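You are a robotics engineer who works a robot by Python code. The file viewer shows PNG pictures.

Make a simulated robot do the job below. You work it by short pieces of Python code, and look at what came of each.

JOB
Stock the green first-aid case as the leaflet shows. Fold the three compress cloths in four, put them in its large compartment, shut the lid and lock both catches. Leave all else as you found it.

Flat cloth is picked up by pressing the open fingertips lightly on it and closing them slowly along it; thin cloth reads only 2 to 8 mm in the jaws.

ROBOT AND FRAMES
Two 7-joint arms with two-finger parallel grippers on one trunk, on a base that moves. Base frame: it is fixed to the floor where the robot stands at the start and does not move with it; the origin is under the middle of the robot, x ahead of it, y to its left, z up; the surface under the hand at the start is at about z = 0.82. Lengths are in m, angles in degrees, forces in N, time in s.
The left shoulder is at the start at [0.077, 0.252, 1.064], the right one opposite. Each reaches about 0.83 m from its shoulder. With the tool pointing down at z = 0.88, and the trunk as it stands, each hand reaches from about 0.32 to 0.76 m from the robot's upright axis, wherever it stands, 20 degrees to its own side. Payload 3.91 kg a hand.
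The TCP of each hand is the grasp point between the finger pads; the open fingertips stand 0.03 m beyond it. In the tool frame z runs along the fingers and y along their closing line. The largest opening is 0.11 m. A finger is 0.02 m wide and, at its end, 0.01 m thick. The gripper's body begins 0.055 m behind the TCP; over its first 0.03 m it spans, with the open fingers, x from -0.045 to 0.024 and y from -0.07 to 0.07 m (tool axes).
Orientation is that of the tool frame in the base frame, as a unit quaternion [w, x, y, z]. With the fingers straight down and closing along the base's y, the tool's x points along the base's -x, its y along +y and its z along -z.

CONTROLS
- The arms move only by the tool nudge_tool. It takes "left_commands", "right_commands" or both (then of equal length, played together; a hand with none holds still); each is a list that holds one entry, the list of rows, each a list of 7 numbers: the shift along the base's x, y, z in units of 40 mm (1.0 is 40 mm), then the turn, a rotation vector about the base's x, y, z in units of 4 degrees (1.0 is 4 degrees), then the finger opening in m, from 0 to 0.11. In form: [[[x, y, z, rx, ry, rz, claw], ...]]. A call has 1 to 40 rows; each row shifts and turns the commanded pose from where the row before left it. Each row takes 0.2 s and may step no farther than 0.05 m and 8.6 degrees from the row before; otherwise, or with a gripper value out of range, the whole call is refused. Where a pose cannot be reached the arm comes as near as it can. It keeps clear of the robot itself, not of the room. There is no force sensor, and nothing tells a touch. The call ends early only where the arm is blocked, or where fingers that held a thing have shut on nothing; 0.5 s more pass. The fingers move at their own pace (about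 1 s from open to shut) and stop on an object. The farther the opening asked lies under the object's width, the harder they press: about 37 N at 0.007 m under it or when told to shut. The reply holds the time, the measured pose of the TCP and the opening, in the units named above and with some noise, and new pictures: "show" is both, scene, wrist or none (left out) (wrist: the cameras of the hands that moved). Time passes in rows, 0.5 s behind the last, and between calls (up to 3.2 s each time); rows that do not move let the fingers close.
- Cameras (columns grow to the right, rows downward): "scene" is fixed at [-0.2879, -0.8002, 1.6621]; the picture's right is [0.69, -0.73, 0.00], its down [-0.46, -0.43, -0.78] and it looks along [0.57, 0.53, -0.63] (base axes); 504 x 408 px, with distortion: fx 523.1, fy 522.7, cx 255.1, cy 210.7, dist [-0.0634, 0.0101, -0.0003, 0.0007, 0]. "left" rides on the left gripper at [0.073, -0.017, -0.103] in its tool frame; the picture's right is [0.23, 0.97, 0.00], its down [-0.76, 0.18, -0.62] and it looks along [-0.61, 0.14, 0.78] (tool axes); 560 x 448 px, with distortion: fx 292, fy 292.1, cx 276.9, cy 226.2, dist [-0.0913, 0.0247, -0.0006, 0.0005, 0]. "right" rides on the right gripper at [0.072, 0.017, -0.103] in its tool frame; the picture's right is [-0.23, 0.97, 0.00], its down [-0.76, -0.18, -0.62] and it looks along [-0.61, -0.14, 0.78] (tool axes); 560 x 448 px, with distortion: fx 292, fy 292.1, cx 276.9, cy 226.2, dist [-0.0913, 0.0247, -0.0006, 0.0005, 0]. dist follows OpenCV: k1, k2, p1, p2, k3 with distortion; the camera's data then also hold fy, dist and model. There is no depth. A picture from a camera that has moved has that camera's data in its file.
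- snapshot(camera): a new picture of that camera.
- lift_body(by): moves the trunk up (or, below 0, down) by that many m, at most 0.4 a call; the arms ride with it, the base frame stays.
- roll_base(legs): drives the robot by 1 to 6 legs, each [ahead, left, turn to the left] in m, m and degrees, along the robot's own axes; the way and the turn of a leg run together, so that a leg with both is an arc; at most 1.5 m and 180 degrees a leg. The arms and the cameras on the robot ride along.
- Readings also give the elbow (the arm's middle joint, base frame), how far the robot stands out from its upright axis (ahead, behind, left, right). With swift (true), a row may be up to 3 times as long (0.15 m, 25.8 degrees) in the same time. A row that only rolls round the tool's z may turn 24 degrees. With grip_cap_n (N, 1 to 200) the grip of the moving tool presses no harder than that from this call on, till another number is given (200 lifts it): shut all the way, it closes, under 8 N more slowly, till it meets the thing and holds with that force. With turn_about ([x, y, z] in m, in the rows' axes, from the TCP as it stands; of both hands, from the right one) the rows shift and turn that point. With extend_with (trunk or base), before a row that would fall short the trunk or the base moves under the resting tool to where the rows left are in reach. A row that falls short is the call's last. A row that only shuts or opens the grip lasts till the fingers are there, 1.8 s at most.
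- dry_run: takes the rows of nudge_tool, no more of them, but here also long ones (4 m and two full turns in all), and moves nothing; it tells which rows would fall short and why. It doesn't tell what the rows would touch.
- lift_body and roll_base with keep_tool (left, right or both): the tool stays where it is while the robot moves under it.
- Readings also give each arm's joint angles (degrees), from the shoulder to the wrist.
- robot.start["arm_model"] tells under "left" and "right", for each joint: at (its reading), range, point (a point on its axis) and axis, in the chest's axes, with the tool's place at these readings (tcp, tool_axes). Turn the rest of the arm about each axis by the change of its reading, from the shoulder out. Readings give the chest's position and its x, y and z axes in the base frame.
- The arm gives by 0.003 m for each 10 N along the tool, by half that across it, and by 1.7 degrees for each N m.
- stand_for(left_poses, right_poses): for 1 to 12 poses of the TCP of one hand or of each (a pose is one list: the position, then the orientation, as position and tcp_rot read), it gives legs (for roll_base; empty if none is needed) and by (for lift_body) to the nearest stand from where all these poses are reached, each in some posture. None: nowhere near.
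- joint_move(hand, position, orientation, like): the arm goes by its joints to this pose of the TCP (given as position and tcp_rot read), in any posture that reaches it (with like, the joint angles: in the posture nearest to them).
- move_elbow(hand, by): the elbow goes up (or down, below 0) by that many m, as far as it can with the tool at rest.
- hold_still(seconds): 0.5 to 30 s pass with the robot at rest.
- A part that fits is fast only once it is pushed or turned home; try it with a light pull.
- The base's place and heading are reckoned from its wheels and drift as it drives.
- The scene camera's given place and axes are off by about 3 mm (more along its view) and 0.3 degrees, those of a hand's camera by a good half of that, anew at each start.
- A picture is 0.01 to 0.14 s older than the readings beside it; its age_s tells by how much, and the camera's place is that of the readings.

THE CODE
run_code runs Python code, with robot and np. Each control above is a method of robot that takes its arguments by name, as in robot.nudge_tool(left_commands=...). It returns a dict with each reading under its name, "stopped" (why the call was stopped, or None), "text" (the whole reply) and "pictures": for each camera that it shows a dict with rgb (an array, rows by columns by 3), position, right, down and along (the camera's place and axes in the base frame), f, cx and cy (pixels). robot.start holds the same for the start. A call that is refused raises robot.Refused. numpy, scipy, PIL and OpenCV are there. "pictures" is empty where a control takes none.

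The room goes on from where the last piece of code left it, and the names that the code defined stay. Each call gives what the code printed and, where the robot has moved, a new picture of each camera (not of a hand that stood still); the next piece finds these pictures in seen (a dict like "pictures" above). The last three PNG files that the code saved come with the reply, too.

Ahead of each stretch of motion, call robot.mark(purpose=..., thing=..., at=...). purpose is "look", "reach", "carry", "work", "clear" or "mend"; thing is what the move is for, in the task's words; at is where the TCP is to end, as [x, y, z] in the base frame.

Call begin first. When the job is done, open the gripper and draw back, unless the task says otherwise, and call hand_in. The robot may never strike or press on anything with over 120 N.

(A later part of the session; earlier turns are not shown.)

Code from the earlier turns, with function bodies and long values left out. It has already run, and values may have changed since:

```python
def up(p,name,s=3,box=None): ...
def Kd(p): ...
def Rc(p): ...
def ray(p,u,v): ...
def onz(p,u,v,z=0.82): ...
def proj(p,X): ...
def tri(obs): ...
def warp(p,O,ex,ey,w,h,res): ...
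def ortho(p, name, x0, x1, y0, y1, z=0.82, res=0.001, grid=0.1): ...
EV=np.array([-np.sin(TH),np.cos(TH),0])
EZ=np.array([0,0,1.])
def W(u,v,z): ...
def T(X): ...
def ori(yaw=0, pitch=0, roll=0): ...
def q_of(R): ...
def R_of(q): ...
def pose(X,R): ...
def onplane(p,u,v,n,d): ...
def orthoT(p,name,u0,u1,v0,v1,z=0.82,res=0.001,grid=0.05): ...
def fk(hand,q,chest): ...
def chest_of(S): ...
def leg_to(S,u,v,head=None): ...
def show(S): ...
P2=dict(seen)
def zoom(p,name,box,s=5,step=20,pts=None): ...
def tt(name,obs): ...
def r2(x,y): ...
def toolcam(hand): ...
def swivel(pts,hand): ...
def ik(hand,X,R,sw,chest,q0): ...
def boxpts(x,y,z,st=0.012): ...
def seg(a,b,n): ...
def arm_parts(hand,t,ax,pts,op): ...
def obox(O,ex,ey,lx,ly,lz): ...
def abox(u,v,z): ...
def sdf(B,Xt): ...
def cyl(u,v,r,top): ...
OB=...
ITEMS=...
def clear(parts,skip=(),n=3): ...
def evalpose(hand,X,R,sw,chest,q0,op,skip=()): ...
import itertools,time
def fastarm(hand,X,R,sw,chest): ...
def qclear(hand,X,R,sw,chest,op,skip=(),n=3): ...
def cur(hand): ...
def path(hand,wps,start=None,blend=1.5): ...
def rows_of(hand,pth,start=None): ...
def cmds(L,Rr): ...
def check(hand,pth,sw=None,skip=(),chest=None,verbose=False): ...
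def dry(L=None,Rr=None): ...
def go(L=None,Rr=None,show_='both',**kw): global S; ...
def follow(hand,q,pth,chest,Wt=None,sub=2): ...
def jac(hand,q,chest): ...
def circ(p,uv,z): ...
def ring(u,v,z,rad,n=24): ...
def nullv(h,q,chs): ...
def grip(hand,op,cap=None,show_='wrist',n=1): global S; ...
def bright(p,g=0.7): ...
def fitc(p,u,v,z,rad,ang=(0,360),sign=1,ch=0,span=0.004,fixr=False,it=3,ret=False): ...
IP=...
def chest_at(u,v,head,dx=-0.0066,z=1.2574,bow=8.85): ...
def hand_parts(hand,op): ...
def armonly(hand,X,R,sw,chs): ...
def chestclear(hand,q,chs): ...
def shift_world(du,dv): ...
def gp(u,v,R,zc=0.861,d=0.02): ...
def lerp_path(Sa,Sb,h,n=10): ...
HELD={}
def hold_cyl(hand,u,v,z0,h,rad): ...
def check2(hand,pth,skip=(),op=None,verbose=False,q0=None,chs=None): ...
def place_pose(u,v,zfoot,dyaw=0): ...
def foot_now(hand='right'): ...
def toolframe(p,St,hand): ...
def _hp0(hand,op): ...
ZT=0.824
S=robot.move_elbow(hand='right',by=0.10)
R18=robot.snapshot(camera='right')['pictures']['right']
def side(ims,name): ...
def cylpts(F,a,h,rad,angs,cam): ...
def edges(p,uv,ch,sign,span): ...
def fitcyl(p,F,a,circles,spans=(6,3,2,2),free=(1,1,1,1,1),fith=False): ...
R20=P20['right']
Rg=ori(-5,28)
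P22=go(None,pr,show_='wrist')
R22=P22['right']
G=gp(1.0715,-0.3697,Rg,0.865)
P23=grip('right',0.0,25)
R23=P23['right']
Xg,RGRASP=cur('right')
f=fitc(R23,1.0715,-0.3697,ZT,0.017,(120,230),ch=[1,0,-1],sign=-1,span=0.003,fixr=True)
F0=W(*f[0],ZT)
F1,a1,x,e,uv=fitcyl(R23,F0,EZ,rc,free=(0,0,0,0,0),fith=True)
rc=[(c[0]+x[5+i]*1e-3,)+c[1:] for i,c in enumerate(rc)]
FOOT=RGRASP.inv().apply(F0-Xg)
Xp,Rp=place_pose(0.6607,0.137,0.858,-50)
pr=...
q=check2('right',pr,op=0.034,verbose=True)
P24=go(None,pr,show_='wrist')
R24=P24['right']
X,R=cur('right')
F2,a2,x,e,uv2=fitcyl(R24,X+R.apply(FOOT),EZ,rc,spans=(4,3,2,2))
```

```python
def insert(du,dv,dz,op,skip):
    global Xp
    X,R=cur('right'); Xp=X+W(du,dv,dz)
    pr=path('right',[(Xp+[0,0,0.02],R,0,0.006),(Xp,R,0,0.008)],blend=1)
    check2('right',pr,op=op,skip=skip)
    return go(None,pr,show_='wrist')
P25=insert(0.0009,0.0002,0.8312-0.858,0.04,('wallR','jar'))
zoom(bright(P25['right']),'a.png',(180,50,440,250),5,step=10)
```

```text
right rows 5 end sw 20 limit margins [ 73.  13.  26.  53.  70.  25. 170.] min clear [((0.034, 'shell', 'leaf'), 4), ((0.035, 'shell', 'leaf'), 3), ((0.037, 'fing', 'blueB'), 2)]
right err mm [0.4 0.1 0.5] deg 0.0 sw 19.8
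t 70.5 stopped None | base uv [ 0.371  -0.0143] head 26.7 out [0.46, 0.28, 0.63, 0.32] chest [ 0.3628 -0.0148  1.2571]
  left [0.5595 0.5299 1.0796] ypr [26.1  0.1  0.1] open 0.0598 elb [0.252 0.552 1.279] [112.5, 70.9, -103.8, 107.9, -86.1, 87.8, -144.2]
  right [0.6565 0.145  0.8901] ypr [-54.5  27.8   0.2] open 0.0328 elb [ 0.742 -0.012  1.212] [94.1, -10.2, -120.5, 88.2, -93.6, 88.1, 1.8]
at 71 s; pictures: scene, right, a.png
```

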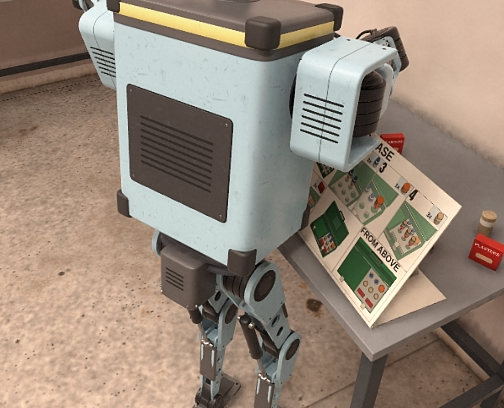

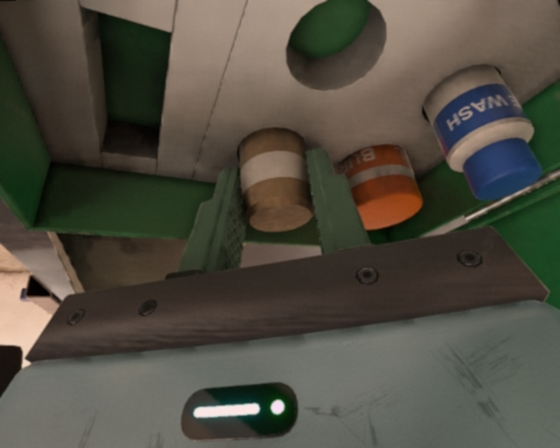

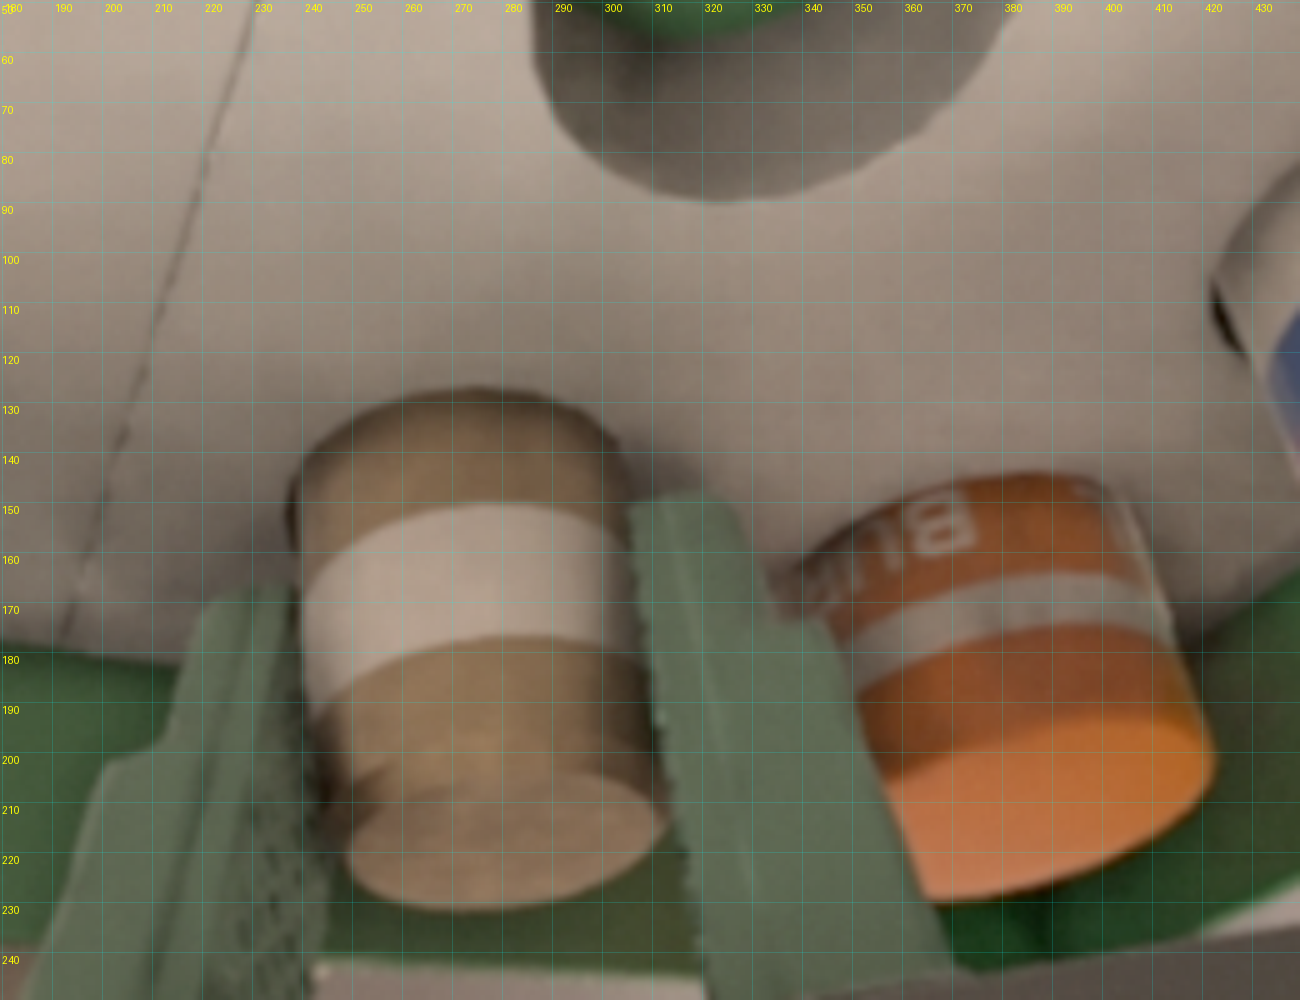

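```python
robot.mark(purpose="clear",thing="first bandage roll",at=(Xp+[0,0,0.08]).tolist())
grip('right',0.041,show_='none'); HELD.clear()
ITEMS['roll3']=cyl(0.661,0.137,0.017,0.885)
Rg=ori(-10,12); G=gp(*IP['roll2'],Rg,0.865)
X,R=cur('right')
pr=path('right',[(X+[0,0,0.045],R,0.041,0.02),(W(0.68,0.14,1.05),ori(-45,22),0.05),(W(0.74,0.07,1.10),ori(-30,18),0.055),(W(0.83,-0.10,1.09),ori(-15,14),0.055),(G+W(-0.01,0.02,0.12),Rg,0.055),(G+W(0,0,0.07),Rg,0.055,0.03)])
q=check2('right',pr,skip=('roll3','jar','wallR'))
check2('right',path('right',[(G,Rg,0.055)],start=pr[-1][:2]),q0=q,op=0.055,skip=('roll2',),verbose=True); dry(None,pr)
```

```text
t 71.1 stopped None | base uv [ 0.371  -0.0143] head 26.7 out [0.46, 0.28, 0.63, 0.32] chest [ 0.3627 -0.0147  1.2571]
  left [0.5595 0.53   1.0796] ypr [26.1  0.1  0.1] open 0.0598 elb [0.252 0.552 1.279] [112.5, 70.9, -103.8, 107.9, -86.1, 87.8, -144.2]
  right [0.6564 0.1451 0.8899] ypr [-54.8  28.3   0.4] open 0.0407 elb [ 0.741 -0.011  1.212] [94.1, -10.6, -120.7, 88.0, -93.6, 88.4, 2.0]
right rows 21 end sw 14 limit margins [51. 13. 26. 14. 54. 21. 64.] min clear [((0.031, 'fing', 'leaf'), 7), ((0.036, 'fing', 'blueB'), 0), ((0.039, 'fing', 'blueB'), 1)]
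0 [ 0.914 -0.276  0.945] sw 15 [ 108.   83. -122.  113. -111.   64. -107.] (0.069, 'fing', 'box2') None
1 [ 0.914 -0.276  0.92 ] sw 18 [ 105.   81. -124.  111. -113.   60. -105.] (0.06, 'fing', 'box2') None
2 [ 0.914 -0.276  0.894] sw 22 [ 102.   79. -125.  109. -115.   56. -103.] (0.042, 'fing', 'table') None
3 [ 0.914 -0.276  0.885] sw 23 [ 101.   78. -126.  108. -115.   54. -102.] (0.033, 'fing', 'table') None
right rows 4 end sw 23 limit margins [62. 64. 21. 31. 49. 51. 65.] min clear [((0.033, 'fing', 'table'), 3), ((0.042, 'fing', 'table'), 2), ((0.06, 'fing', 'box2'), 1)]
every row is in reach
at 71 s; pictures: scene, right
```

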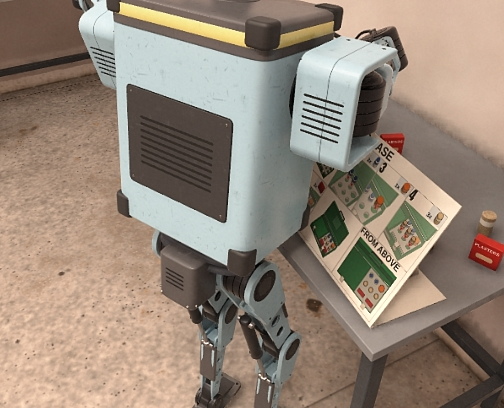

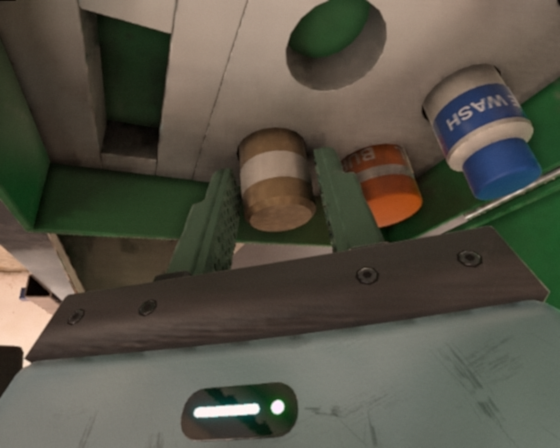

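```python
Rg=ori(-10,18); G=gp(*IP['roll2'],Rg,0.865)
print(armonly('right',gp(0.661,0.1977,ori(-35,18),0.872),ori(-35,18),14,chest_of(S)))
pr=path('right',[(X+[0,0,0.045],R,0.041,0.02),(W(0.68,0.14,1.05),ori(-45,24),0.05),(W(0.745,0.07,1.105),ori(-30,20),0.055),(W(0.83,-0.10,1.095),ori(-15,18),0.055),(G+W(-0.01,0.02,0.12),Rg,0.055),(G+W(0,0,0.07),Rg,0.055,0.03)])
q=check2('right',pr,skip=('roll3','jar','wallR'))
check2('right',path('right',[(G,Rg,0.055)],start=pr[-1][:2]),q0=q,op=0.055,skip=('roll2',))
robot.mark(purpose="reach",thing="second bandage roll",at=G.tolist())
P26=go(None,pr,show_='wrist'); R26=P26['right']
def see_roll(p,uv):
    F2,a2,x,e,pts=fitcyl(p,W(*uv,ZT),EZ,rc,spans=(8,5,3,2,2),free=(1,1,1,0,0)); print('roll',T(F2),x,e); return F2,pts
F2,pts=see_roll(R26,IP['roll2'])
zoom(R26,'a.png',(200,0,360,200),5,step=10,pts=pts)
```

```text
(0.042, 'fore', 'leaf')
right rows 21 end sw 14 limit margins [49. 13. 23. 12. 45. 20. 71.] min clear [((0.034, 'fing', 'leaf'), 7), ((0.036, 'fing', 'blueB'), 0), ((0.039, 'fing', 'blueB'), 1)]
right rows 4 end sw 24 limit margins [61. 63. 18. 27. 38. 52. 71.] min clear [((0.032, 'fing', 'table'), 3), ((0.041, 'fing', 'table'), 2), ((0.061, 'fing', 'box2'), 1)]
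right err mm [-0.9 -0.4 -0.7] deg 0.3 sw 13.8
t 75.8 stopped None | base uv [ 0.371  -0.0143] head 26.7 out [0.46, 0.28, 0.63, 0.65] chest [ 0.3629 -0.0147  1.257 ]
  left [0.5594 0.5299 1.0797] ypr [26.1  0.1  0.1] open 0.0598 elb [0.252 0.552 1.279] [112.6, 70.9, -103.8, 107.9, -86.1, 87.9, -144.2]
  right [ 0.9106 -0.2758  0.9533] ypr [-10.2  17.8  -0.1] open 0.0537 elb [ 0.69  -0.501  1.246] [106.2, 85.3, -120.1, 118.1, -119.2, 65.2, -101.5]
roll [ 0.9189 -0.2746  0.8215] [ 1.8673  1.33   -2.5425  0.      0.      0.      0.      0.      0.    ] 0.19611478391939874
at 76 s; pictures: scene, right, a.png
```

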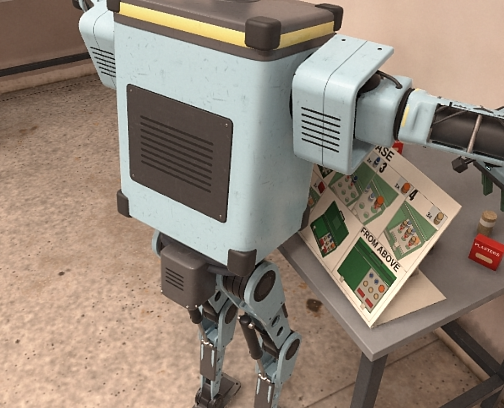

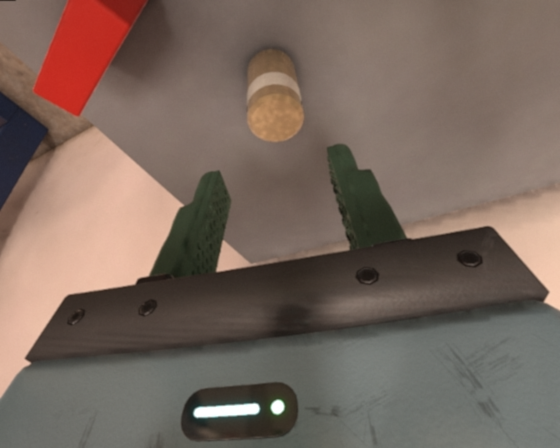

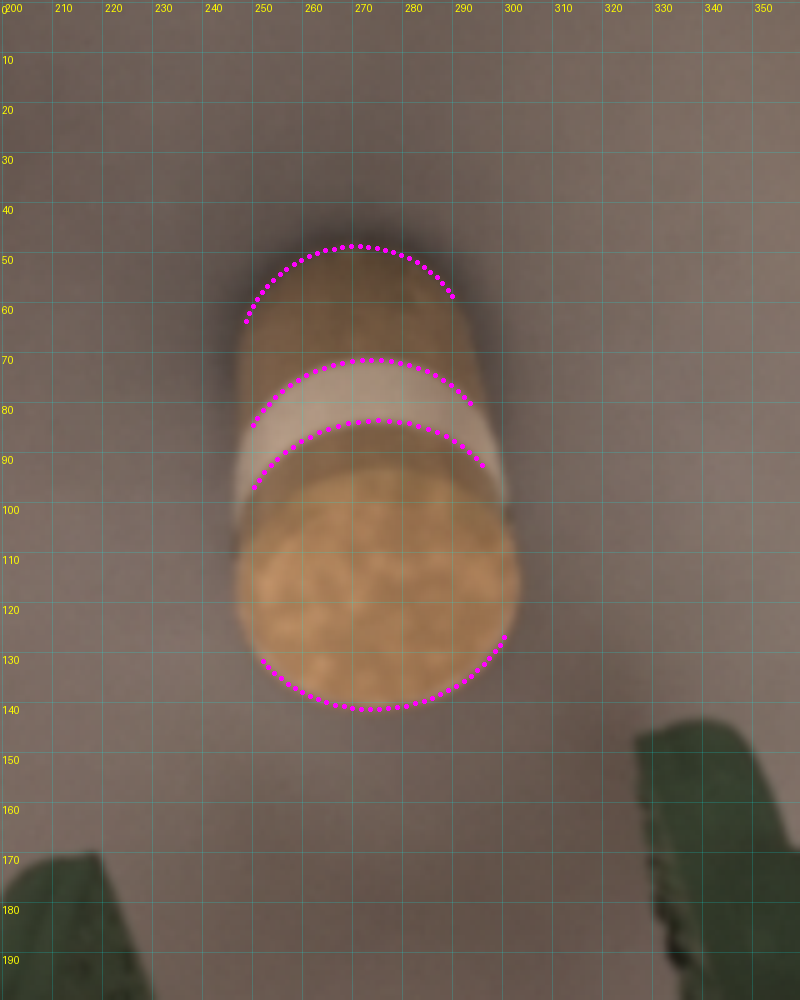

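```python
uv=(0.9185,-0.2746); G=gp(*uv,Rg,0.864)
go(None,path('right',[(G+[0,0,0.035],Rg,0.055,0.03),(G,Rg,0.055,0.02)]),show_='none'); P27=grip('right',0.0,25); R27=P27['right']; Xg,RGRASP=cur('right')
F0,pts=see_roll(R27,uv); FOOT=RGRASP.inv().apply(F0-Xg); del ITEMS['roll2']; hold_cyl('right',*T(F0),0.056,0.017)
Xp,Rp=place_pose(0.661,0.1977,0.858,-25)
pr=path('right',[(Xg+[0,0,0.05],Rg,0,0.025),(W(0.88,-0.18,1.05),ori(-12,18),0),(W(0.81,-0.04,1.10),ori(-20,18),0),(W(0.735,0.075,1.105),ori(-28,18),0),(W(0.675,0.18,1.05),ori(-35,18),0),(Xp+[0,0,0.05],Rp,0,0.035),(Xp,Rp,0,0.02)])
q=check2('right',pr,op=0.034)
check2('right',path('right',[(Xp-[0,0,0.027],Rp,0)],start=(Xp,Rp)),op=0.041,q0=q,verbose=True); dry(None,pr)
```

```text
right err mm [ 1.1 -0.1  0.2] deg 0.24 sw 22.7
t 77.2 stopped None | base uv [ 0.371  -0.0143] head 26.7 out [0.46, 0.28, 0.63, 0.64] chest [ 0.3629 -0.0147  1.257 ]
  left [0.5595 0.5299 1.0797] ypr [26.1  0.1  0.1] open 0.0598 elb [0.252 0.552 1.279] [112.6, 70.9, -103.8, 107.9, -86.1, 87.9, -144.2]
  right [ 0.9135 -0.2736  0.8832] ypr [-9.8 17.8 -0.1] open 0.0537 elb [ 0.716 -0.48   1.234] [96.8, 78.8, -123.1, 111.4, -125.9, 54.5, -94.7]
t 78.5 stopped None | base uv [ 0.371  -0.0143] head 26.7 out [0.46, 0.28, 0.63, 0.64] chest [ 0.3629 -0.0147  1.257 ]
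  left [0.5595 0.5299 1.0796] ypr [26.1  0.1  0.1] open 0.0598 elb [0.252 0.552 1.279] [112.6, 70.9, -103.8, 107.9, -86.1, 87.9, -144.2]
  right [ 0.9134 -0.2734  0.883 ] ypr [-9.8 17.8 -0.1] open 0.033 elb [ 0.716 -0.48   1.234] [96.8, 78.8, -123.1, 111.4, -126.0, 54.5, -94.7]
roll [ 0.9186 -0.2748  0.8232] [ 0.0155 -0.2655 -0.7842  0.      0.      0.      0.      0.      0.    ] 0.19202532207062098
right rows 24 end sw 14 limit margins [55. 14. 24. 14. 39. 20. 73.] min clear [((0.017, 'fing', 'roll3'), 23), ((0.021, 'fing', 'roll3'), 22), ((0.028, 'held', 'roll3'), 21)]
0 [0.657 0.201 0.911] sw 14 [  93.   -9. -113.   87. -101.   84.  -19.] (0.013, 'fing', 'roll3') (0.028, 'held', 'roll3')
1 [0.657 0.201 0.898] sw 14 [  92.  -10. -114.   85. -101.   83.  -19.] (0.013, 'fing', 'roll3') (0.028, 'held', 'roll3')
2 [0.657 0.201 0.891] sw 14 [  91.  -10. -115.   85. -102.   83.  -19.] (0.013, 'fing', 'roll3') (0.028, 'held', 'roll3')
right rows 3 end sw 14 limit margins [ 77.  13.  32.  57.  62.  31. 153.] min clear [((0.013, 'fing', 'roll3'), 0), ((0.013, 'fing', 'roll3'), 1), ((0.013, 'fing', 'roll3'), 2)]
every row is in reach
at 79 s; pictures: scene, right
```

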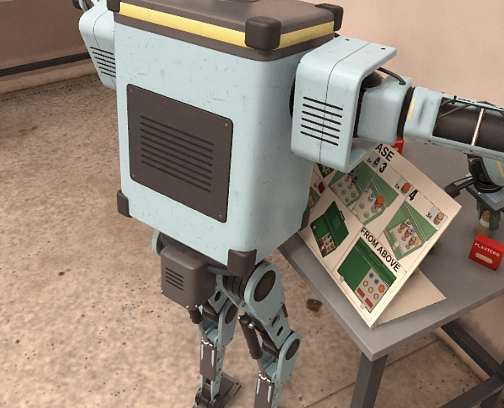

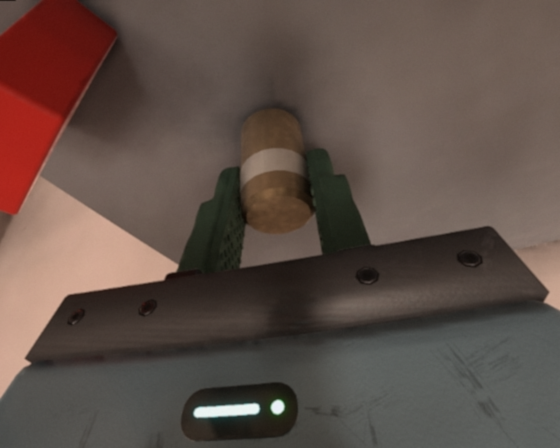

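```python
robot.mark(purpose="carry",thing="second bandage roll",at=(Xp-[0,0,0.027]).tolist())
P28=go(None,pr,show_='wrist'); R28=P28['right']; X,R=cur('right')
F2,a2,x,e,uv2=fitcyl(R28,X+R.apply(FOOT),EZ,rc,spans=(4,3,2,2)); print('now',T(F2),T(a2),x,e)
for z in(0.848,0.85,0.852): print(z,'mM',fitc(R28,0.661,0.1977,z,0.0181,(90,200),fixr=True,span=0.002),'mL',fitc(R28,0.660,0.258,z,0.0181))
zoom(bright(R28),'a.png',(200,50,380,250),5,step=10,pts=uv2)
```

```text
right err mm [-0.4  0.1  0. ] deg 0.29 sw 12.6
t 83.7 stopped None | base uv [ 0.371  -0.0143] head 26.7 out [0.46, 0.28, 0.63, 0.32] chest [ 0.3628 -0.0148  1.2571]
  left [0.5595 0.5299 1.0797] ypr [26.1  0.1  0.1] open 0.0598 elb [0.252 0.552 1.279] [112.5, 70.9, -103.8, 107.9, -86.1, 87.8, -144.2]
  right [0.6565 0.2013 0.9178] ypr [-34.8  18.   -0.4] open 0.033 elb [ 0.746 -0.016  1.213] [93.5, -9.0, -112.0, 87.0, -100.5, 85.7, -19.4]
now [0.6602 0.1977 0.8587] [0.0103 0.0033 0.9999] [-0.2779  0.2219  0.6482  0.0074  0.6225  0.      0.      0.      0.    ] 0.012486362922777907
0.848 mM (array([0.6621, 0.1964]), 0.0181, 0.04, 28) mL (array([0.6622, 0.2577]), 0.0184, 0.07, 83)
0.85 mM (array([0.6613, 0.1973]), 0.0181, 0.04, 28) mL (array([0.6612, 0.2579]), 0.0182, 0.07, 83)
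0.852 mM (array([0.6604, 0.1982]), 0.0181, 0.04, 28) mL (array([0.6601, 0.2582]), 0.0179, 0.04, 83)
at 84 s; pictures: scene, right, a.png
```

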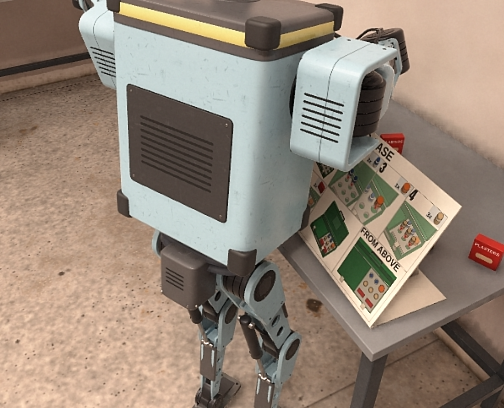

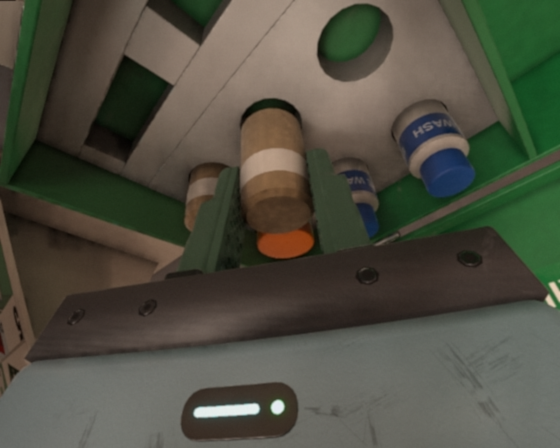

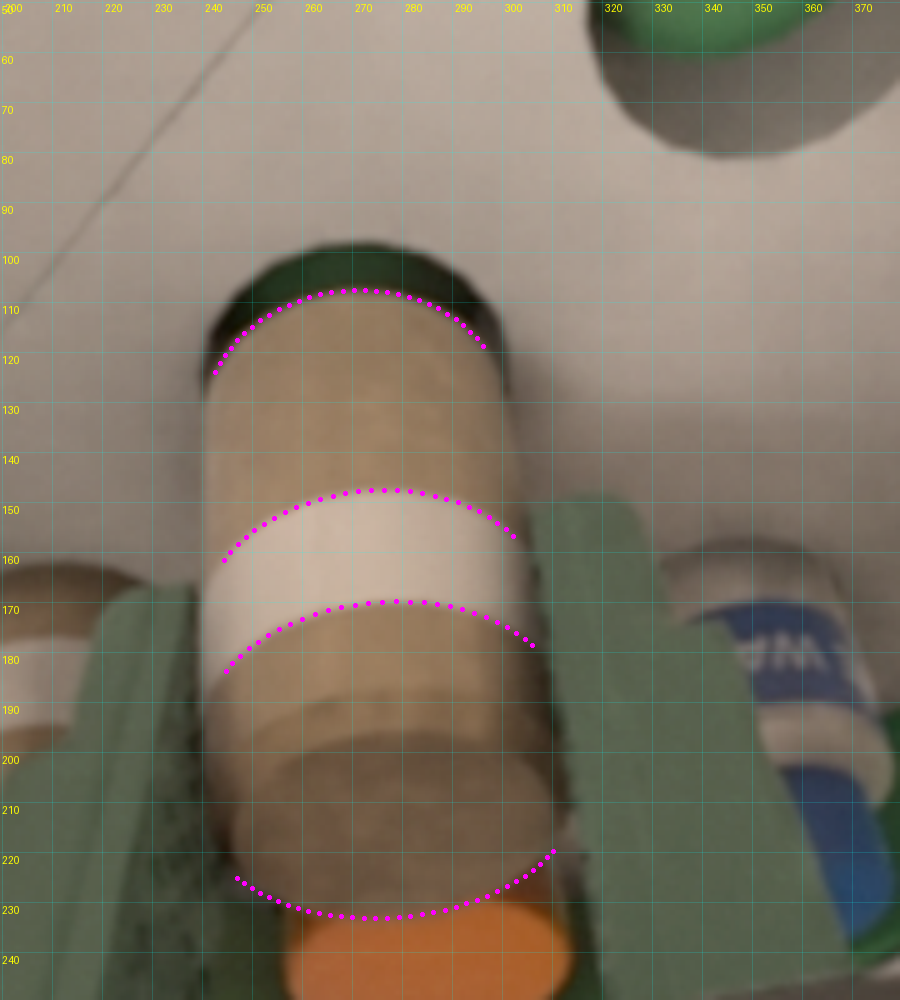

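```python
P29=insert(0.0008,-0.0002,0.8315-0.8587,0.04,('roll3',))
zoom(bright(P29['right']),'a.png',(160,50,440,270),4,step=10)
print('strut foot', T(onz(R18,105,117,0.827)), T(onz(R20,72,193,0.827)), 'plate corner',T(onz(R18,164,82,0.827)),T(onz(R20,145,157,0.827)))
up(bright(R18),'b.png',4,(0,0,240,330))
```

```text
right rows 5 end sw 13 limit margins [ 77.  13.  33.  57.  62.  30. 152.] min clear [((0.025, 'fing', 'blueB'), 1), ((0.025, 'fing', 'blueB'), 2), ((0.025, 'fing', 'blueB'), 3)]
right err mm [ 0.1 -0.   0.3] deg 0.0 sw 12.6
t 85.0 stopped None | base uv [ 0.371  -0.0143] head 26.7 out [0.46, 0.28, 0.63, 0.32] chest [ 0.3629 -0.0147  1.2571]
  left [0.5595 0.5299 1.0796] ypr [26.1  0.1  0.1] open 0.0598 elb [0.252 0.552 1.279] [112.5, 70.9, -103.8, 107.9, -86.1, 87.8, -144.2]
  right [0.6574 0.2011 0.8909] ypr [-34.8  18.   -0.4] open 0.033 elb [ 0.741 -0.014  1.196] [90.8, -9.7, -114.2, 84.5, -102.5, 83.6, -19.9]
strut foot [ 0.6978 -0.0533  0.827 ] [ 0.6993 -0.0557  0.827 ] plate corner [0.7154 0.0281 0.827 ] [0.7145 0.0322 0.827 ]
at 85 s; pictures: scene, right, a.png, b.png
```

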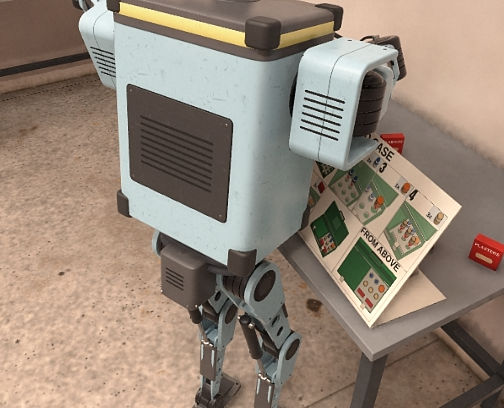

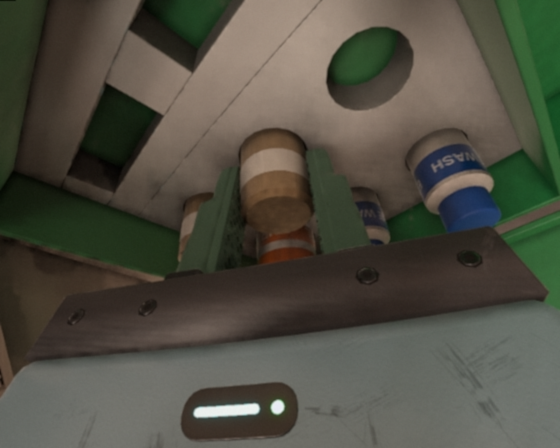

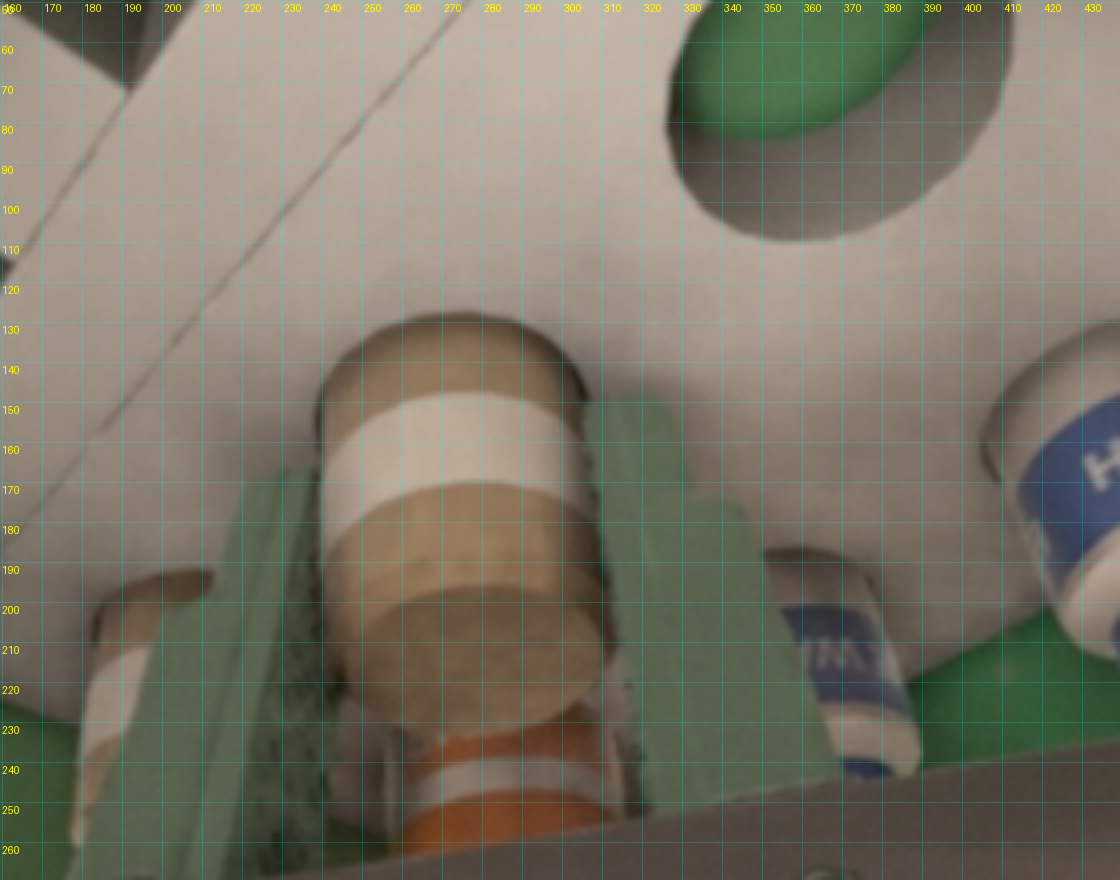

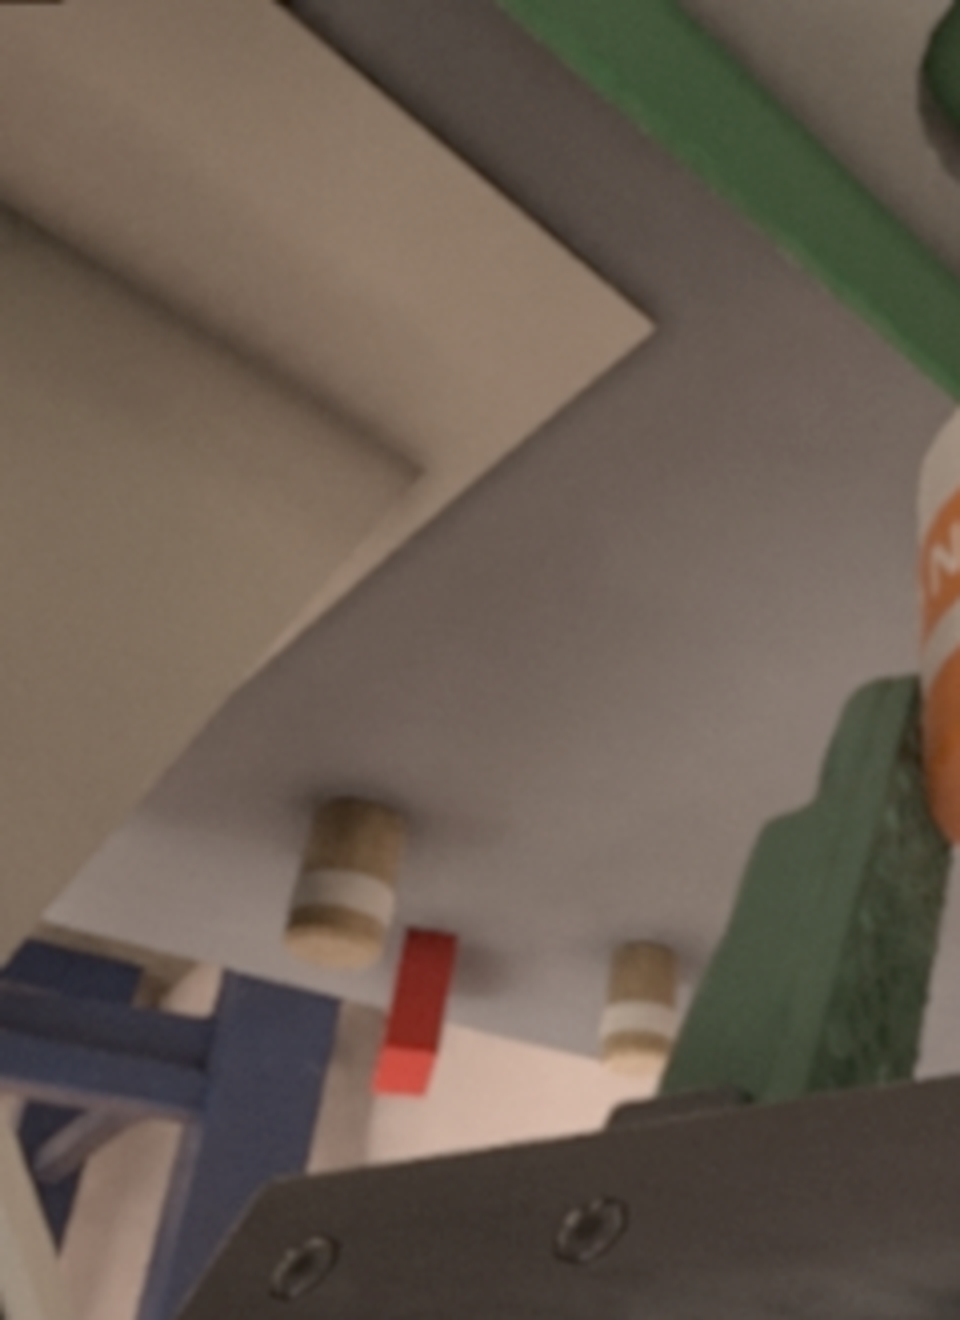

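```python
print(T(onplane(R18,12,228,EV,-0.055)),T(onplane(R18,57,173,EV,-0.055)),T(onplane(R20,0,262,EV,-0.055)), T(onz(P2['scene'],418,274,0.822)))
del OB['leafstrut']
OB['fin1']=abox((0.6,0.700),(-0.06,-0.05),(0.82,1.0)); OB['fin2']=abox((0.6,0.688),(-0.295,-0.265),(0.82,1.0))
ITEMS['roll2']=cyl(0.661,0.1977,0.017,0.885)
chs=chest_of(S); res=[]
for yaw,pit in itertools.product([60,45,0,-45,-60,-75,-90,-105,-120,-135],[-10,-5,0,5,10,15]):
    R=ori(yaw,pit); X=gp(*IP['roll1'],R,0.864); pts=fastarm('right',X,R,15,chs); parts=arm_parts('right',X,R.as_matrix(),pts,0.05)
    c=clear(parts,('roll1','table'),2); res.append((c[0][0],yaw,pit,c))
res.sort(reverse=True); [print(x) for x in res[:12]]
```

```text
[ 0.6556 -0.055   0.9745] [ 0.6727 -0.055   0.9145] [ 0.6662 -0.055   0.9008] [ 0.6863 -0.3043  0.822 ]
(0.043, -135, 15, [(0.043, 'fing', 'leafbase'), (0.044, 'body', 'fin2')])
(0.037, -135, 10, [(0.037, 'body', 'fin2'), (0.041, 'shell', 'leaf')])
(0.032, -120, 15, [(0.032, 'body', 'fin2'), (0.041, 'fing', 'leafbase')])
(0.03, -135, 5, [(0.03, 'body', 'fin2'), (0.03, 'shell', 'leaf')])
(0.028, -45, -10, [(0.028, 'body', 'fin2'), (0.03, 'shell', 'leaf')])
(0.025, -120, 10, [(0.025, 'body', 'fin2'), (0.036, 'shell', 'leaf')])
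(0.023, -45, -5, [(0.023, 'body', 'fin2'), (0.026, 'shell', 'leaf')])
(0.022, 0, -10, [(0.022, 'cam', 'fin2'), (0.037, 'cam', 'leaf')])
(0.021, -60, -10, [(0.021, 'body', 'fin2'), (0.023, 'shell', 'leaf')])
(0.02, 0, -5, [(0.02, 'cam', 'fin2'), (0.031, 'cam', 'leaf')])
(0.019, -60, 0, [(0.019, 'body', 'fin2'), (0.019, 'shell', 'leaf')])
(0.019, -60, -5, [(0.019, 'body', 'fin2'), (0.023, 'shell', 'leaf')])
at 85 s; pictures: none, as the robot has not moved
```

```python
OB['fin1']=obox([0.700,-0.055,0.82],[0,1,0],[-0.045,0,0.15],(-0.005,0.005),(0,0.2),(-0.06,0))
OB['fin2']=obox([0.686,-0.29,0.82],[0,1,0],[-0.04,0,0.15],(-0.015,0.015),(0,0.2),(-0.06,0))
print(sdf(OB['fin1'],np.array([[0.68,-0.055,0.84],[0.72,-0.055,0.84]])))
robot.mark(purpose="clear",thing="second bandage roll",at=(Xp+[0,0,0.08]).tolist())
grip('right',0.042,show_='none'); HELD.clear()
Rg=ori(-105,12); G=gp(*IP['roll1'],Rg,0.864)
X,R=cur('right')
pr=path('right',[(X+[0,0,0.045],R,0.042,0.02),(W(0.68,0.17,1.05),ori(-40,16),0.05),(W(0.745,0.07,1.105),ori(-55,14),0.055),(W(0.80,-0.08,1.10),ori(-80,12),0.055),(G+W(0.02,0.01,0.13),Rg,0.055),(G+W(0.003,0,0.07),Rg,0.055,0.03)])
q=check2('right',pr,skip=('roll3','roll2','jar','wallR'),verbose=True)
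check2('right',path('right',[(G,Rg,0.055)],start=pr[-1][:2]),q0=q,op=0.055,skip=('roll1','table'),verbose=True); dry(None,pr)
```

```text
[-0.005   0.0249]
t 85.6 stopped None | base uv [ 0.371  -0.0143] head 26.7 out [0.46, 0.28, 0.63, 0.32] chest [ 0.3628 -0.0148  1.2571]
  left [0.5595 0.5299 1.0796] ypr [26.1  0.1  0.1] open 0.0598 elb [0.252 0.552 1.279] [112.5, 70.9, -103.8, 107.9, -86.1, 87.8, -144.2]
  right [0.6573 0.2011 0.8909] ypr [-34.8  17.9  -0.4] open 0.0418 elb [ 0.741 -0.014  1.196] [90.8, -9.7, -114.2, 84.5, -102.5, 83.6, -19.9]
0 [0.657 0.201 0.897] sw 13 [  91.   -9. -114.   85. -102.   84.  -20.] (0.025, 'fing', 'blueB') None
1 [0.657 0.201 0.915] sw 13 [  93.   -9. -112.   87. -101.   85.  -20.] (0.025, 'fing', 'blueB') None
2 [0.658 0.2   0.937] sw 13 [  95.   -8. -110.   89.  -99.   87.  -19.] (0.029, 'fing', 'blueB') None
3 [0.664 0.192 0.97 ] sw 13 [  99.   -5. -108.   93.  -96.   89.  -18.] (0.052, 'fing', 'blueB') None
4 [0.671 0.182 1.006] sw 12 [ 102.   -2. -104.   96.  -93.   91.  -17.] (0.083, 'fing', 'blueB') None
5 [0.68  0.17  1.041] sw 12 [ 105.    1. -101.   99.  -90.   93.  -16.] (0.087, 'body', 'leaf') None
6 [0.696 0.146 1.063] sw 12 [ 107.    7. -100.  103.  -88.   95.  -14.] (0.077, 'fing', 'leaf') None
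7 [0.715 0.116 1.08 ] sw 12 [109.  13. -99. 107. -86.  96. -12.] (0.051, 'fing', 'leaf') None
8 [0.734 0.086 1.096] sw 11 [110.  19. -98. 111. -84.  97. -11.] (0.035, 'fing', 'leaf') None
9 [0.751 0.053 1.104] sw 10 [111.  26. -98. 114. -83.  97.  -9.] (0.032, 'fing', 'leaf') None
10 [0.764 0.017 1.103] sw 10 [112.  33. -98. 118. -82.  97.  -6.] (0.046, 'fing', 'leaf') None
11 [ 0.778 -0.02   1.102] sw 9 [112.  40. -99. 121. -82.  97.  -4.] (0.06, 'fing', 'leaf') None
12 [ 0.791 -0.057  1.101] sw 8 [ 113.   47. -100.  123.  -83.   97.   -3.] (0.074, 'fing', 'leaf') None
13 [ 0.798 -0.092  1.092] sw 7 [ 112.   54. -101.  125.  -84.   97.   -1.] (0.079, 'fing', 'leaf') None
14 [ 0.795 -0.126  1.073] sw 6 [ 111.   60. -103.  128.  -86.   96.    1.] (0.077, 'fing', 'leaf') None
15 [ 0.792 -0.16   1.054] sw 6 [ 110.   67. -105.  131.  -90.   95.    3.] (0.071, 'body', 'leaf') None
16 [ 0.788 -0.194  1.034] sw 6 [ 108.   74. -107.  133.  -93.   94.    4.] (0.065, 'body', 'leaf') None
17 [ 0.784 -0.223  1.014] sw 7 [ 106.   79. -109.  133.  -96.   92.    5.] (0.054, 'body', 'leaf') None
18 [ 0.777 -0.234  0.988] sw 9 [ 103.   81. -112.  134. -101.   89.    5.] (0.048, 'body', 'leaf') None
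19 [ 0.77  -0.238  0.963] sw 11 [ 100.   81. -114.  134. -105.   85.    6.] (0.042, 'body', 'leaf') None
20 [ 0.768 -0.24   0.954] sw 12 [  99.   81. -115.  134. -106.   84.    7.] (0.041, 'fing', 'roll1') None
right rows 21 end sw 12 limit margins [ 57.  14.  32.  10.  58.  18. 152.] min clear [((0.025, 'fing', 'blueB'), 0), ((0.025, 'fing', 'blueB'), 1), ((0.029, 'fing', 'blueB'), 2)]
0 [ 0.767 -0.24   0.944] sw 13 [  98.   80. -116.  133. -107.   83.    7.] (0.046, 'body', 'leaf') None
1 [ 0.766 -0.24   0.919] sw 16 [  95.   78. -118.  131. -111.   79.    8.] (0.048, 'shell', 'leaf') None
2 [ 0.765 -0.24   0.893] sw 18 [  92.   76. -119.  128. -113.   75.   10.] (0.037, 'shell', 'leaf') None
3 [ 0.765 -0.24   0.884] sw 19 [  91.   75. -120.  127. -114.   74.   10.] (0.035, 'shell', 'leaf') None
right rows 4 end sw 19 limit margins [ 72.  67.  27.  11.  50.  32. 162.] min clear [((0.035, 'shell', 'leaf'), 3), ((0.037, 'shell', 'leaf'), 2), ((0.046, 'body', 'leaf'), 0)]
every row is in reach
at 86 s; pictures: scene, right
```

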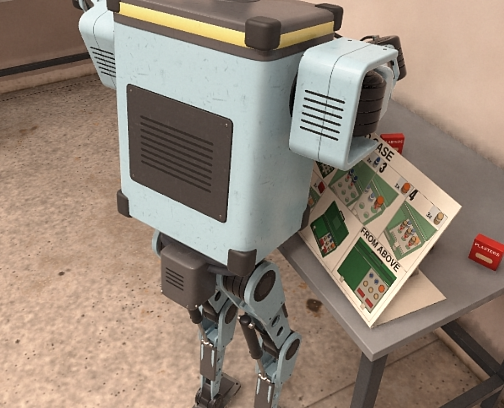

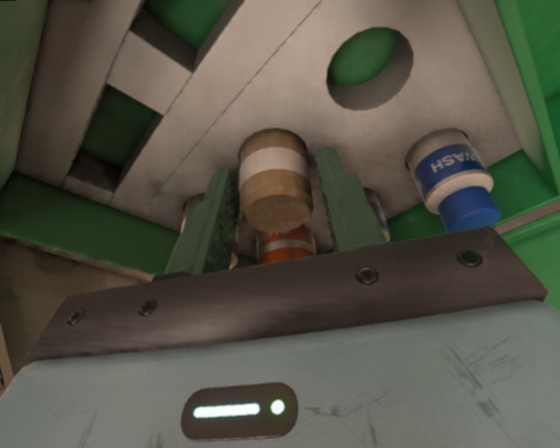

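```python
robot.mark(purpose="reach",thing="third bandage roll",at=G.tolist())
P30=go(None,pr,show_='wrist'); R30=P30['right']
F2,pts=see_roll(R30,IP['roll1'])
zoom(bright(R30),'a.png',(200,0,360,200),5,step=10,pts=pts)
```

```text
right err mm [-0.   0.3  0.6] deg 0.42 sw 12.3
t 90.3 stopped None | base uv [ 0.371  -0.0143] head 26.7 out [0.46, 0.28, 0.63, 0.65] chest [ 0.3622 -0.015   1.258 ]
  left [0.5597 0.5301 1.0811] ypr [26.1  0.2  0.1] open 0.0598 elb [0.251 0.552 1.281] [112.4, 70.8, -103.9, 107.7, -86.1, 87.7, -144.2]
  right [ 0.7676 -0.2397  0.9542] ypr [-105.    12.2    0.4] open 0.0559 elb [ 0.711 -0.484  1.243] [99.5, 80.4, -115.9, 133.6, -106.6, 84.2, 7.3]
roll [ 0.7658 -0.2416  0.8226] [ 2.8189  1.6247 -1.403   0.      0.      0.      0.      0.      0.    ] 0.1948700597878777
at 90 s; pictures: scene, right, a.png
```

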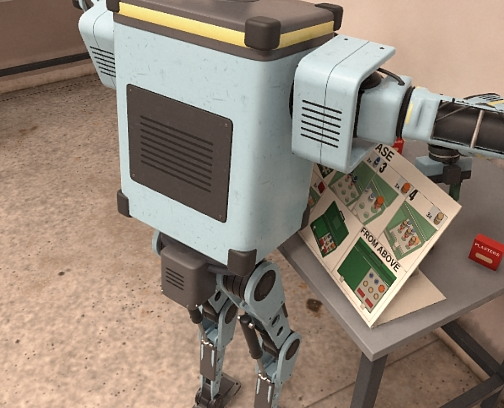

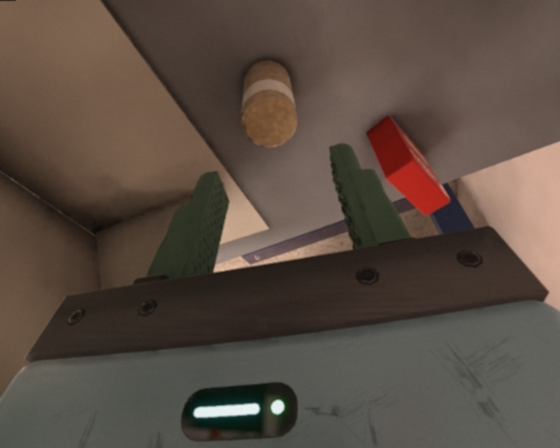

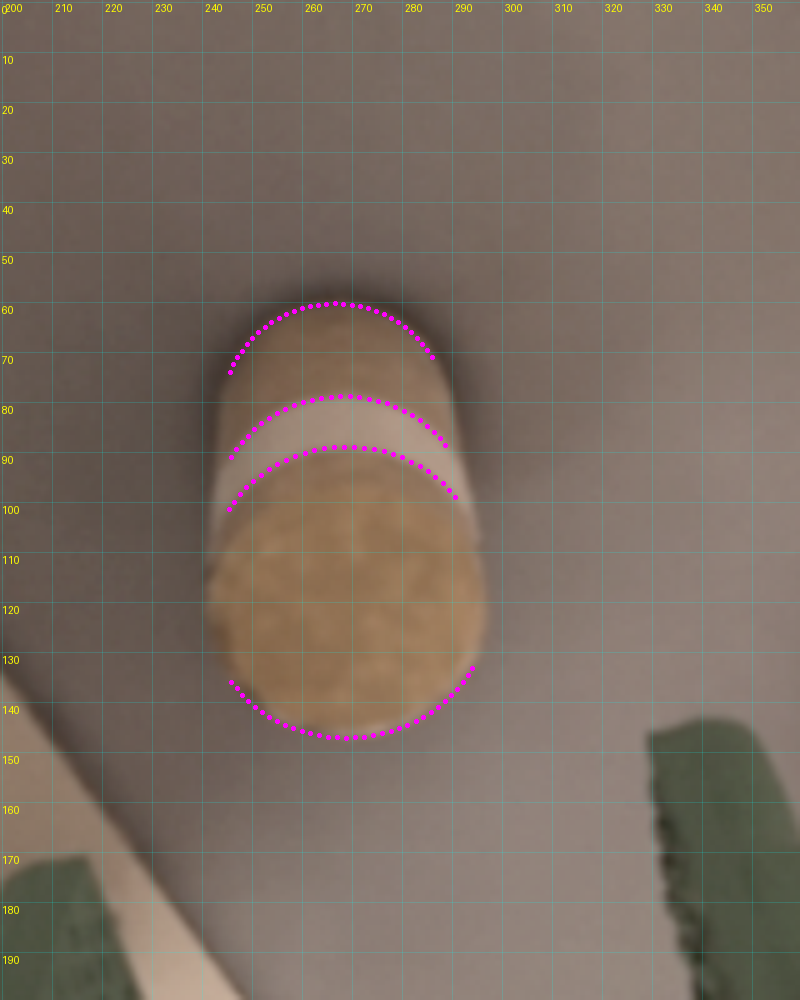

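```python
uv=(0.766,-0.2414); G=gp(*uv,Rg,0.864)
go(None,path('right',[(G+[0,0,0.035],Rg,0.055,0.03),(G,Rg,0.055,0.02)]),show_='none'); P31=grip('right',0.0,25); R31=P31['right']; Xg,RGRASP=cur('right')
F0,pts=see_roll(R31,uv); FOOT=RGRASP.inv().apply(F0-Xg); del ITEMS['roll1']; hold_cyl('right',*T(F0),0.056,0.017)
Xp,Rp=place_pose(0.661,0.258,0.858,55)
pr=path('right',[(Xg+W(0.003,0,0.05),Rg,0,0.025),(W(0.79,-0.21,1.03),ori(-100,12),0),(W(0.795,-0.06,1.105),ori(-80,12),0),(W(0.74,0.07,1.11),ori(-62,12),0),(W(0.675,0.22,1.05),ori(-50,12),0),(Xp+[0,0,0.05],Rp,0,0.035),(Xp,Rp,0,0.02)])
q=check2('right',pr,op=0.034)
check2('right',path('right',[(Xp-[0,0,0.027],Rp,0)],start=(Xp,Rp)),op=0.041,q0=q,verbose=True); dry(None,pr)
```

```text
right err mm [ 0.2 -0.2 -1.4] deg 0.3 sw 19.1
t 91.6 stopped None | base uv [ 0.371  -0.0143] head 26.7 out [0.46, 0.28, 0.63, 0.64] chest [ 0.3619 -0.0151  1.2581]
  left [0.5595 0.5298 1.08  ] ypr [26.1  0.1  0.1] open 0.0598 elb [0.252 0.552 1.28 ] [112.2, 70.7, -104.0, 107.6, -86.2, 87.6, -144.3]
  right [ 0.7673 -0.2376  0.8822] ypr [-104.8   12.1   -0.3] open 0.0559 elb [ 0.732 -0.463  1.223] [89.7, 74.3, -119.0, 126.3, -113.9, 74.2, 9.8]
t 93.2 stopped None | base uv [ 0.371  -0.0143] head 26.7 out [0.46, 0.28, 0.63, 0.64] chest [ 0.3619 -0.0151  1.2581]
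  left [0.5595 0.5298 1.0799] ypr [26.1  0.1  0.1] open 0.0598 elb [0.252 0.552 1.28 ] [112.2, 70.7, -104.0, 107.6, -86.2, 87.6, -144.3]
  right [ 0.7671 -0.2377  0.8827] ypr [-104.8   12.1   -0.3] open 0.033 elb [ 0.732 -0.463  1.223] [89.7, 74.4, -119.0, 126.4, -113.9, 74.2, 9.8]
roll [ 0.765  -0.2415  0.8227] [-0.9465  0.2602 -1.3423  0.      0.      0.      0.      0.      0.    ] 0.207930006955018
right rows 24 end sw 10 limit margins [ 58.   7.  28.  11.  51.  17. 155.] min clear [((0.016, 'fing', 'div'), 23), ((0.02, 'fing', 'div'), 22), ((0.021, 'held', 'div'), 21)]
0 [0.659 0.262 0.911] sw 10 [  90.  -16. -109.   67.  -95.   83.  -18.] (0.012, 'fing', 'div') (0.021, 'held', 'div')
1 [0.659 0.262 0.898] sw 10 [  88.  -16. -110.   66.  -96.   82.  -18.] (0.01, 'fing', 'div') (0.021, 'held', 'div')
2 [0.659 0.262 0.891] sw 10 [  87.  -17. -111.   65.  -96.   81.  -18.] (0.007, 'fing', 'div') (0.021, 'held', 'div')
right rows 3 end sw 10 limit margins [ 80.   6.  36.  63.  68.  32. 154.] min clear [((0.007, 'fing', 'div'), 2), ((0.01, 'fing', 'div'), 1), ((0.012, 'fing', 'div'), 0)]
every row is in reach
at 93 s; pictures: scene, right
```

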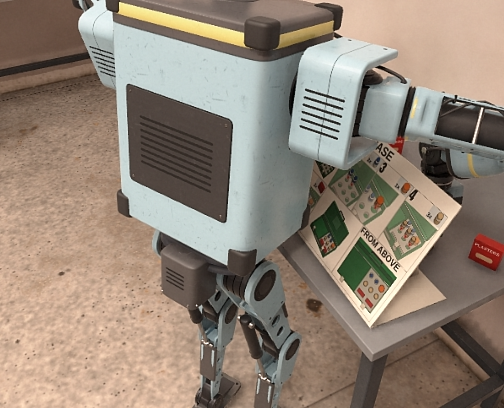

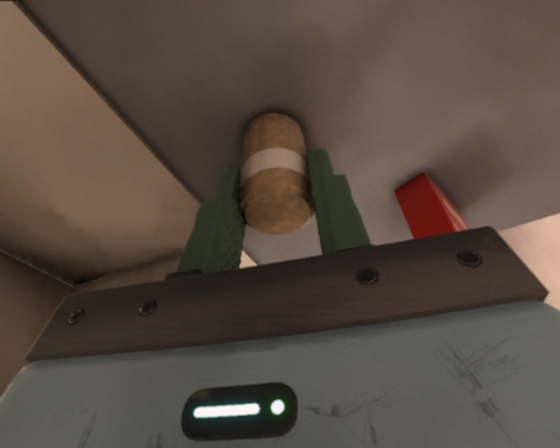

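```python
robot.mark(purpose="carry",thing="third bandage roll",at=(Xp-[0,0,0.027]).tolist())
P32=go(None,pr,show_='wrist'); R32=P32['right']; X,R=cur('right')
F2,a2,x,e,uv2=fitcyl(R32,X+R.apply(FOOT),EZ,rc,spans=(4,3,2,2)); print('now',T(F2),T(a2),x,e)
for z in(0.848,0.85,0.852): print(z,'mL',fitc(R32,0.661,0.258,z,0.0181,(75,190),fixr=True,span=0.002),fitc(R32,0.661,0.258,z,0.0181,(60,205),span=0.002))
zoom(bright(R32),'a.png',(200,50,380,250),5,step=10,pts=uv2)
```

```text
right err mm [-0.  -0.  -0.2] deg 0.26 sw 10.8
t 98.3 stopped None | base uv [ 0.371  -0.0143] head 26.7 out [0.46, 0.28, 0.63, 0.32] chest [ 0.3633 -0.0145  1.2569]
  left [0.5595 0.5299 1.0799] ypr [26.1  0.1  0.1] open 0.0598 elb [0.252 0.552 1.279] [112.6, 70.9, -103.8, 107.9, -86.1, 87.9, -144.2]
  right [0.6591 0.2618 0.9178] ypr [-49.9  12.   -0. ] open 0.033 elb [0.717 0.012 1.203] [91.4, -15.8, -109.5, 68.7, -94.1, 82.7, -16.9]
now [0.6605 0.2589 0.8575] [ 0.009  -0.0152  0.9998] [-0.3463  0.791  -0.2464  0.9884  0.2104  0.      0.      0.      0.    ] 0.052866352661936164
0.848 mL (array([0.6606, 0.2567]), 0.0181, 0.07, 29) (array([0.6608, 0.2564]), 0.0184, 0.07, 37)
0.85 mL (array([0.6602, 0.2576]), 0.0181, 0.07, 29) (array([0.6602, 0.2575]), 0.0181, 0.04, 37)
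0.852 mL (array([0.6597, 0.2585]), 0.0181, 0.04, 29) (array([0.6595, 0.2587]), 0.0179, 0.04, 37)
at 98 s; pictures: scene, right, a.png
```

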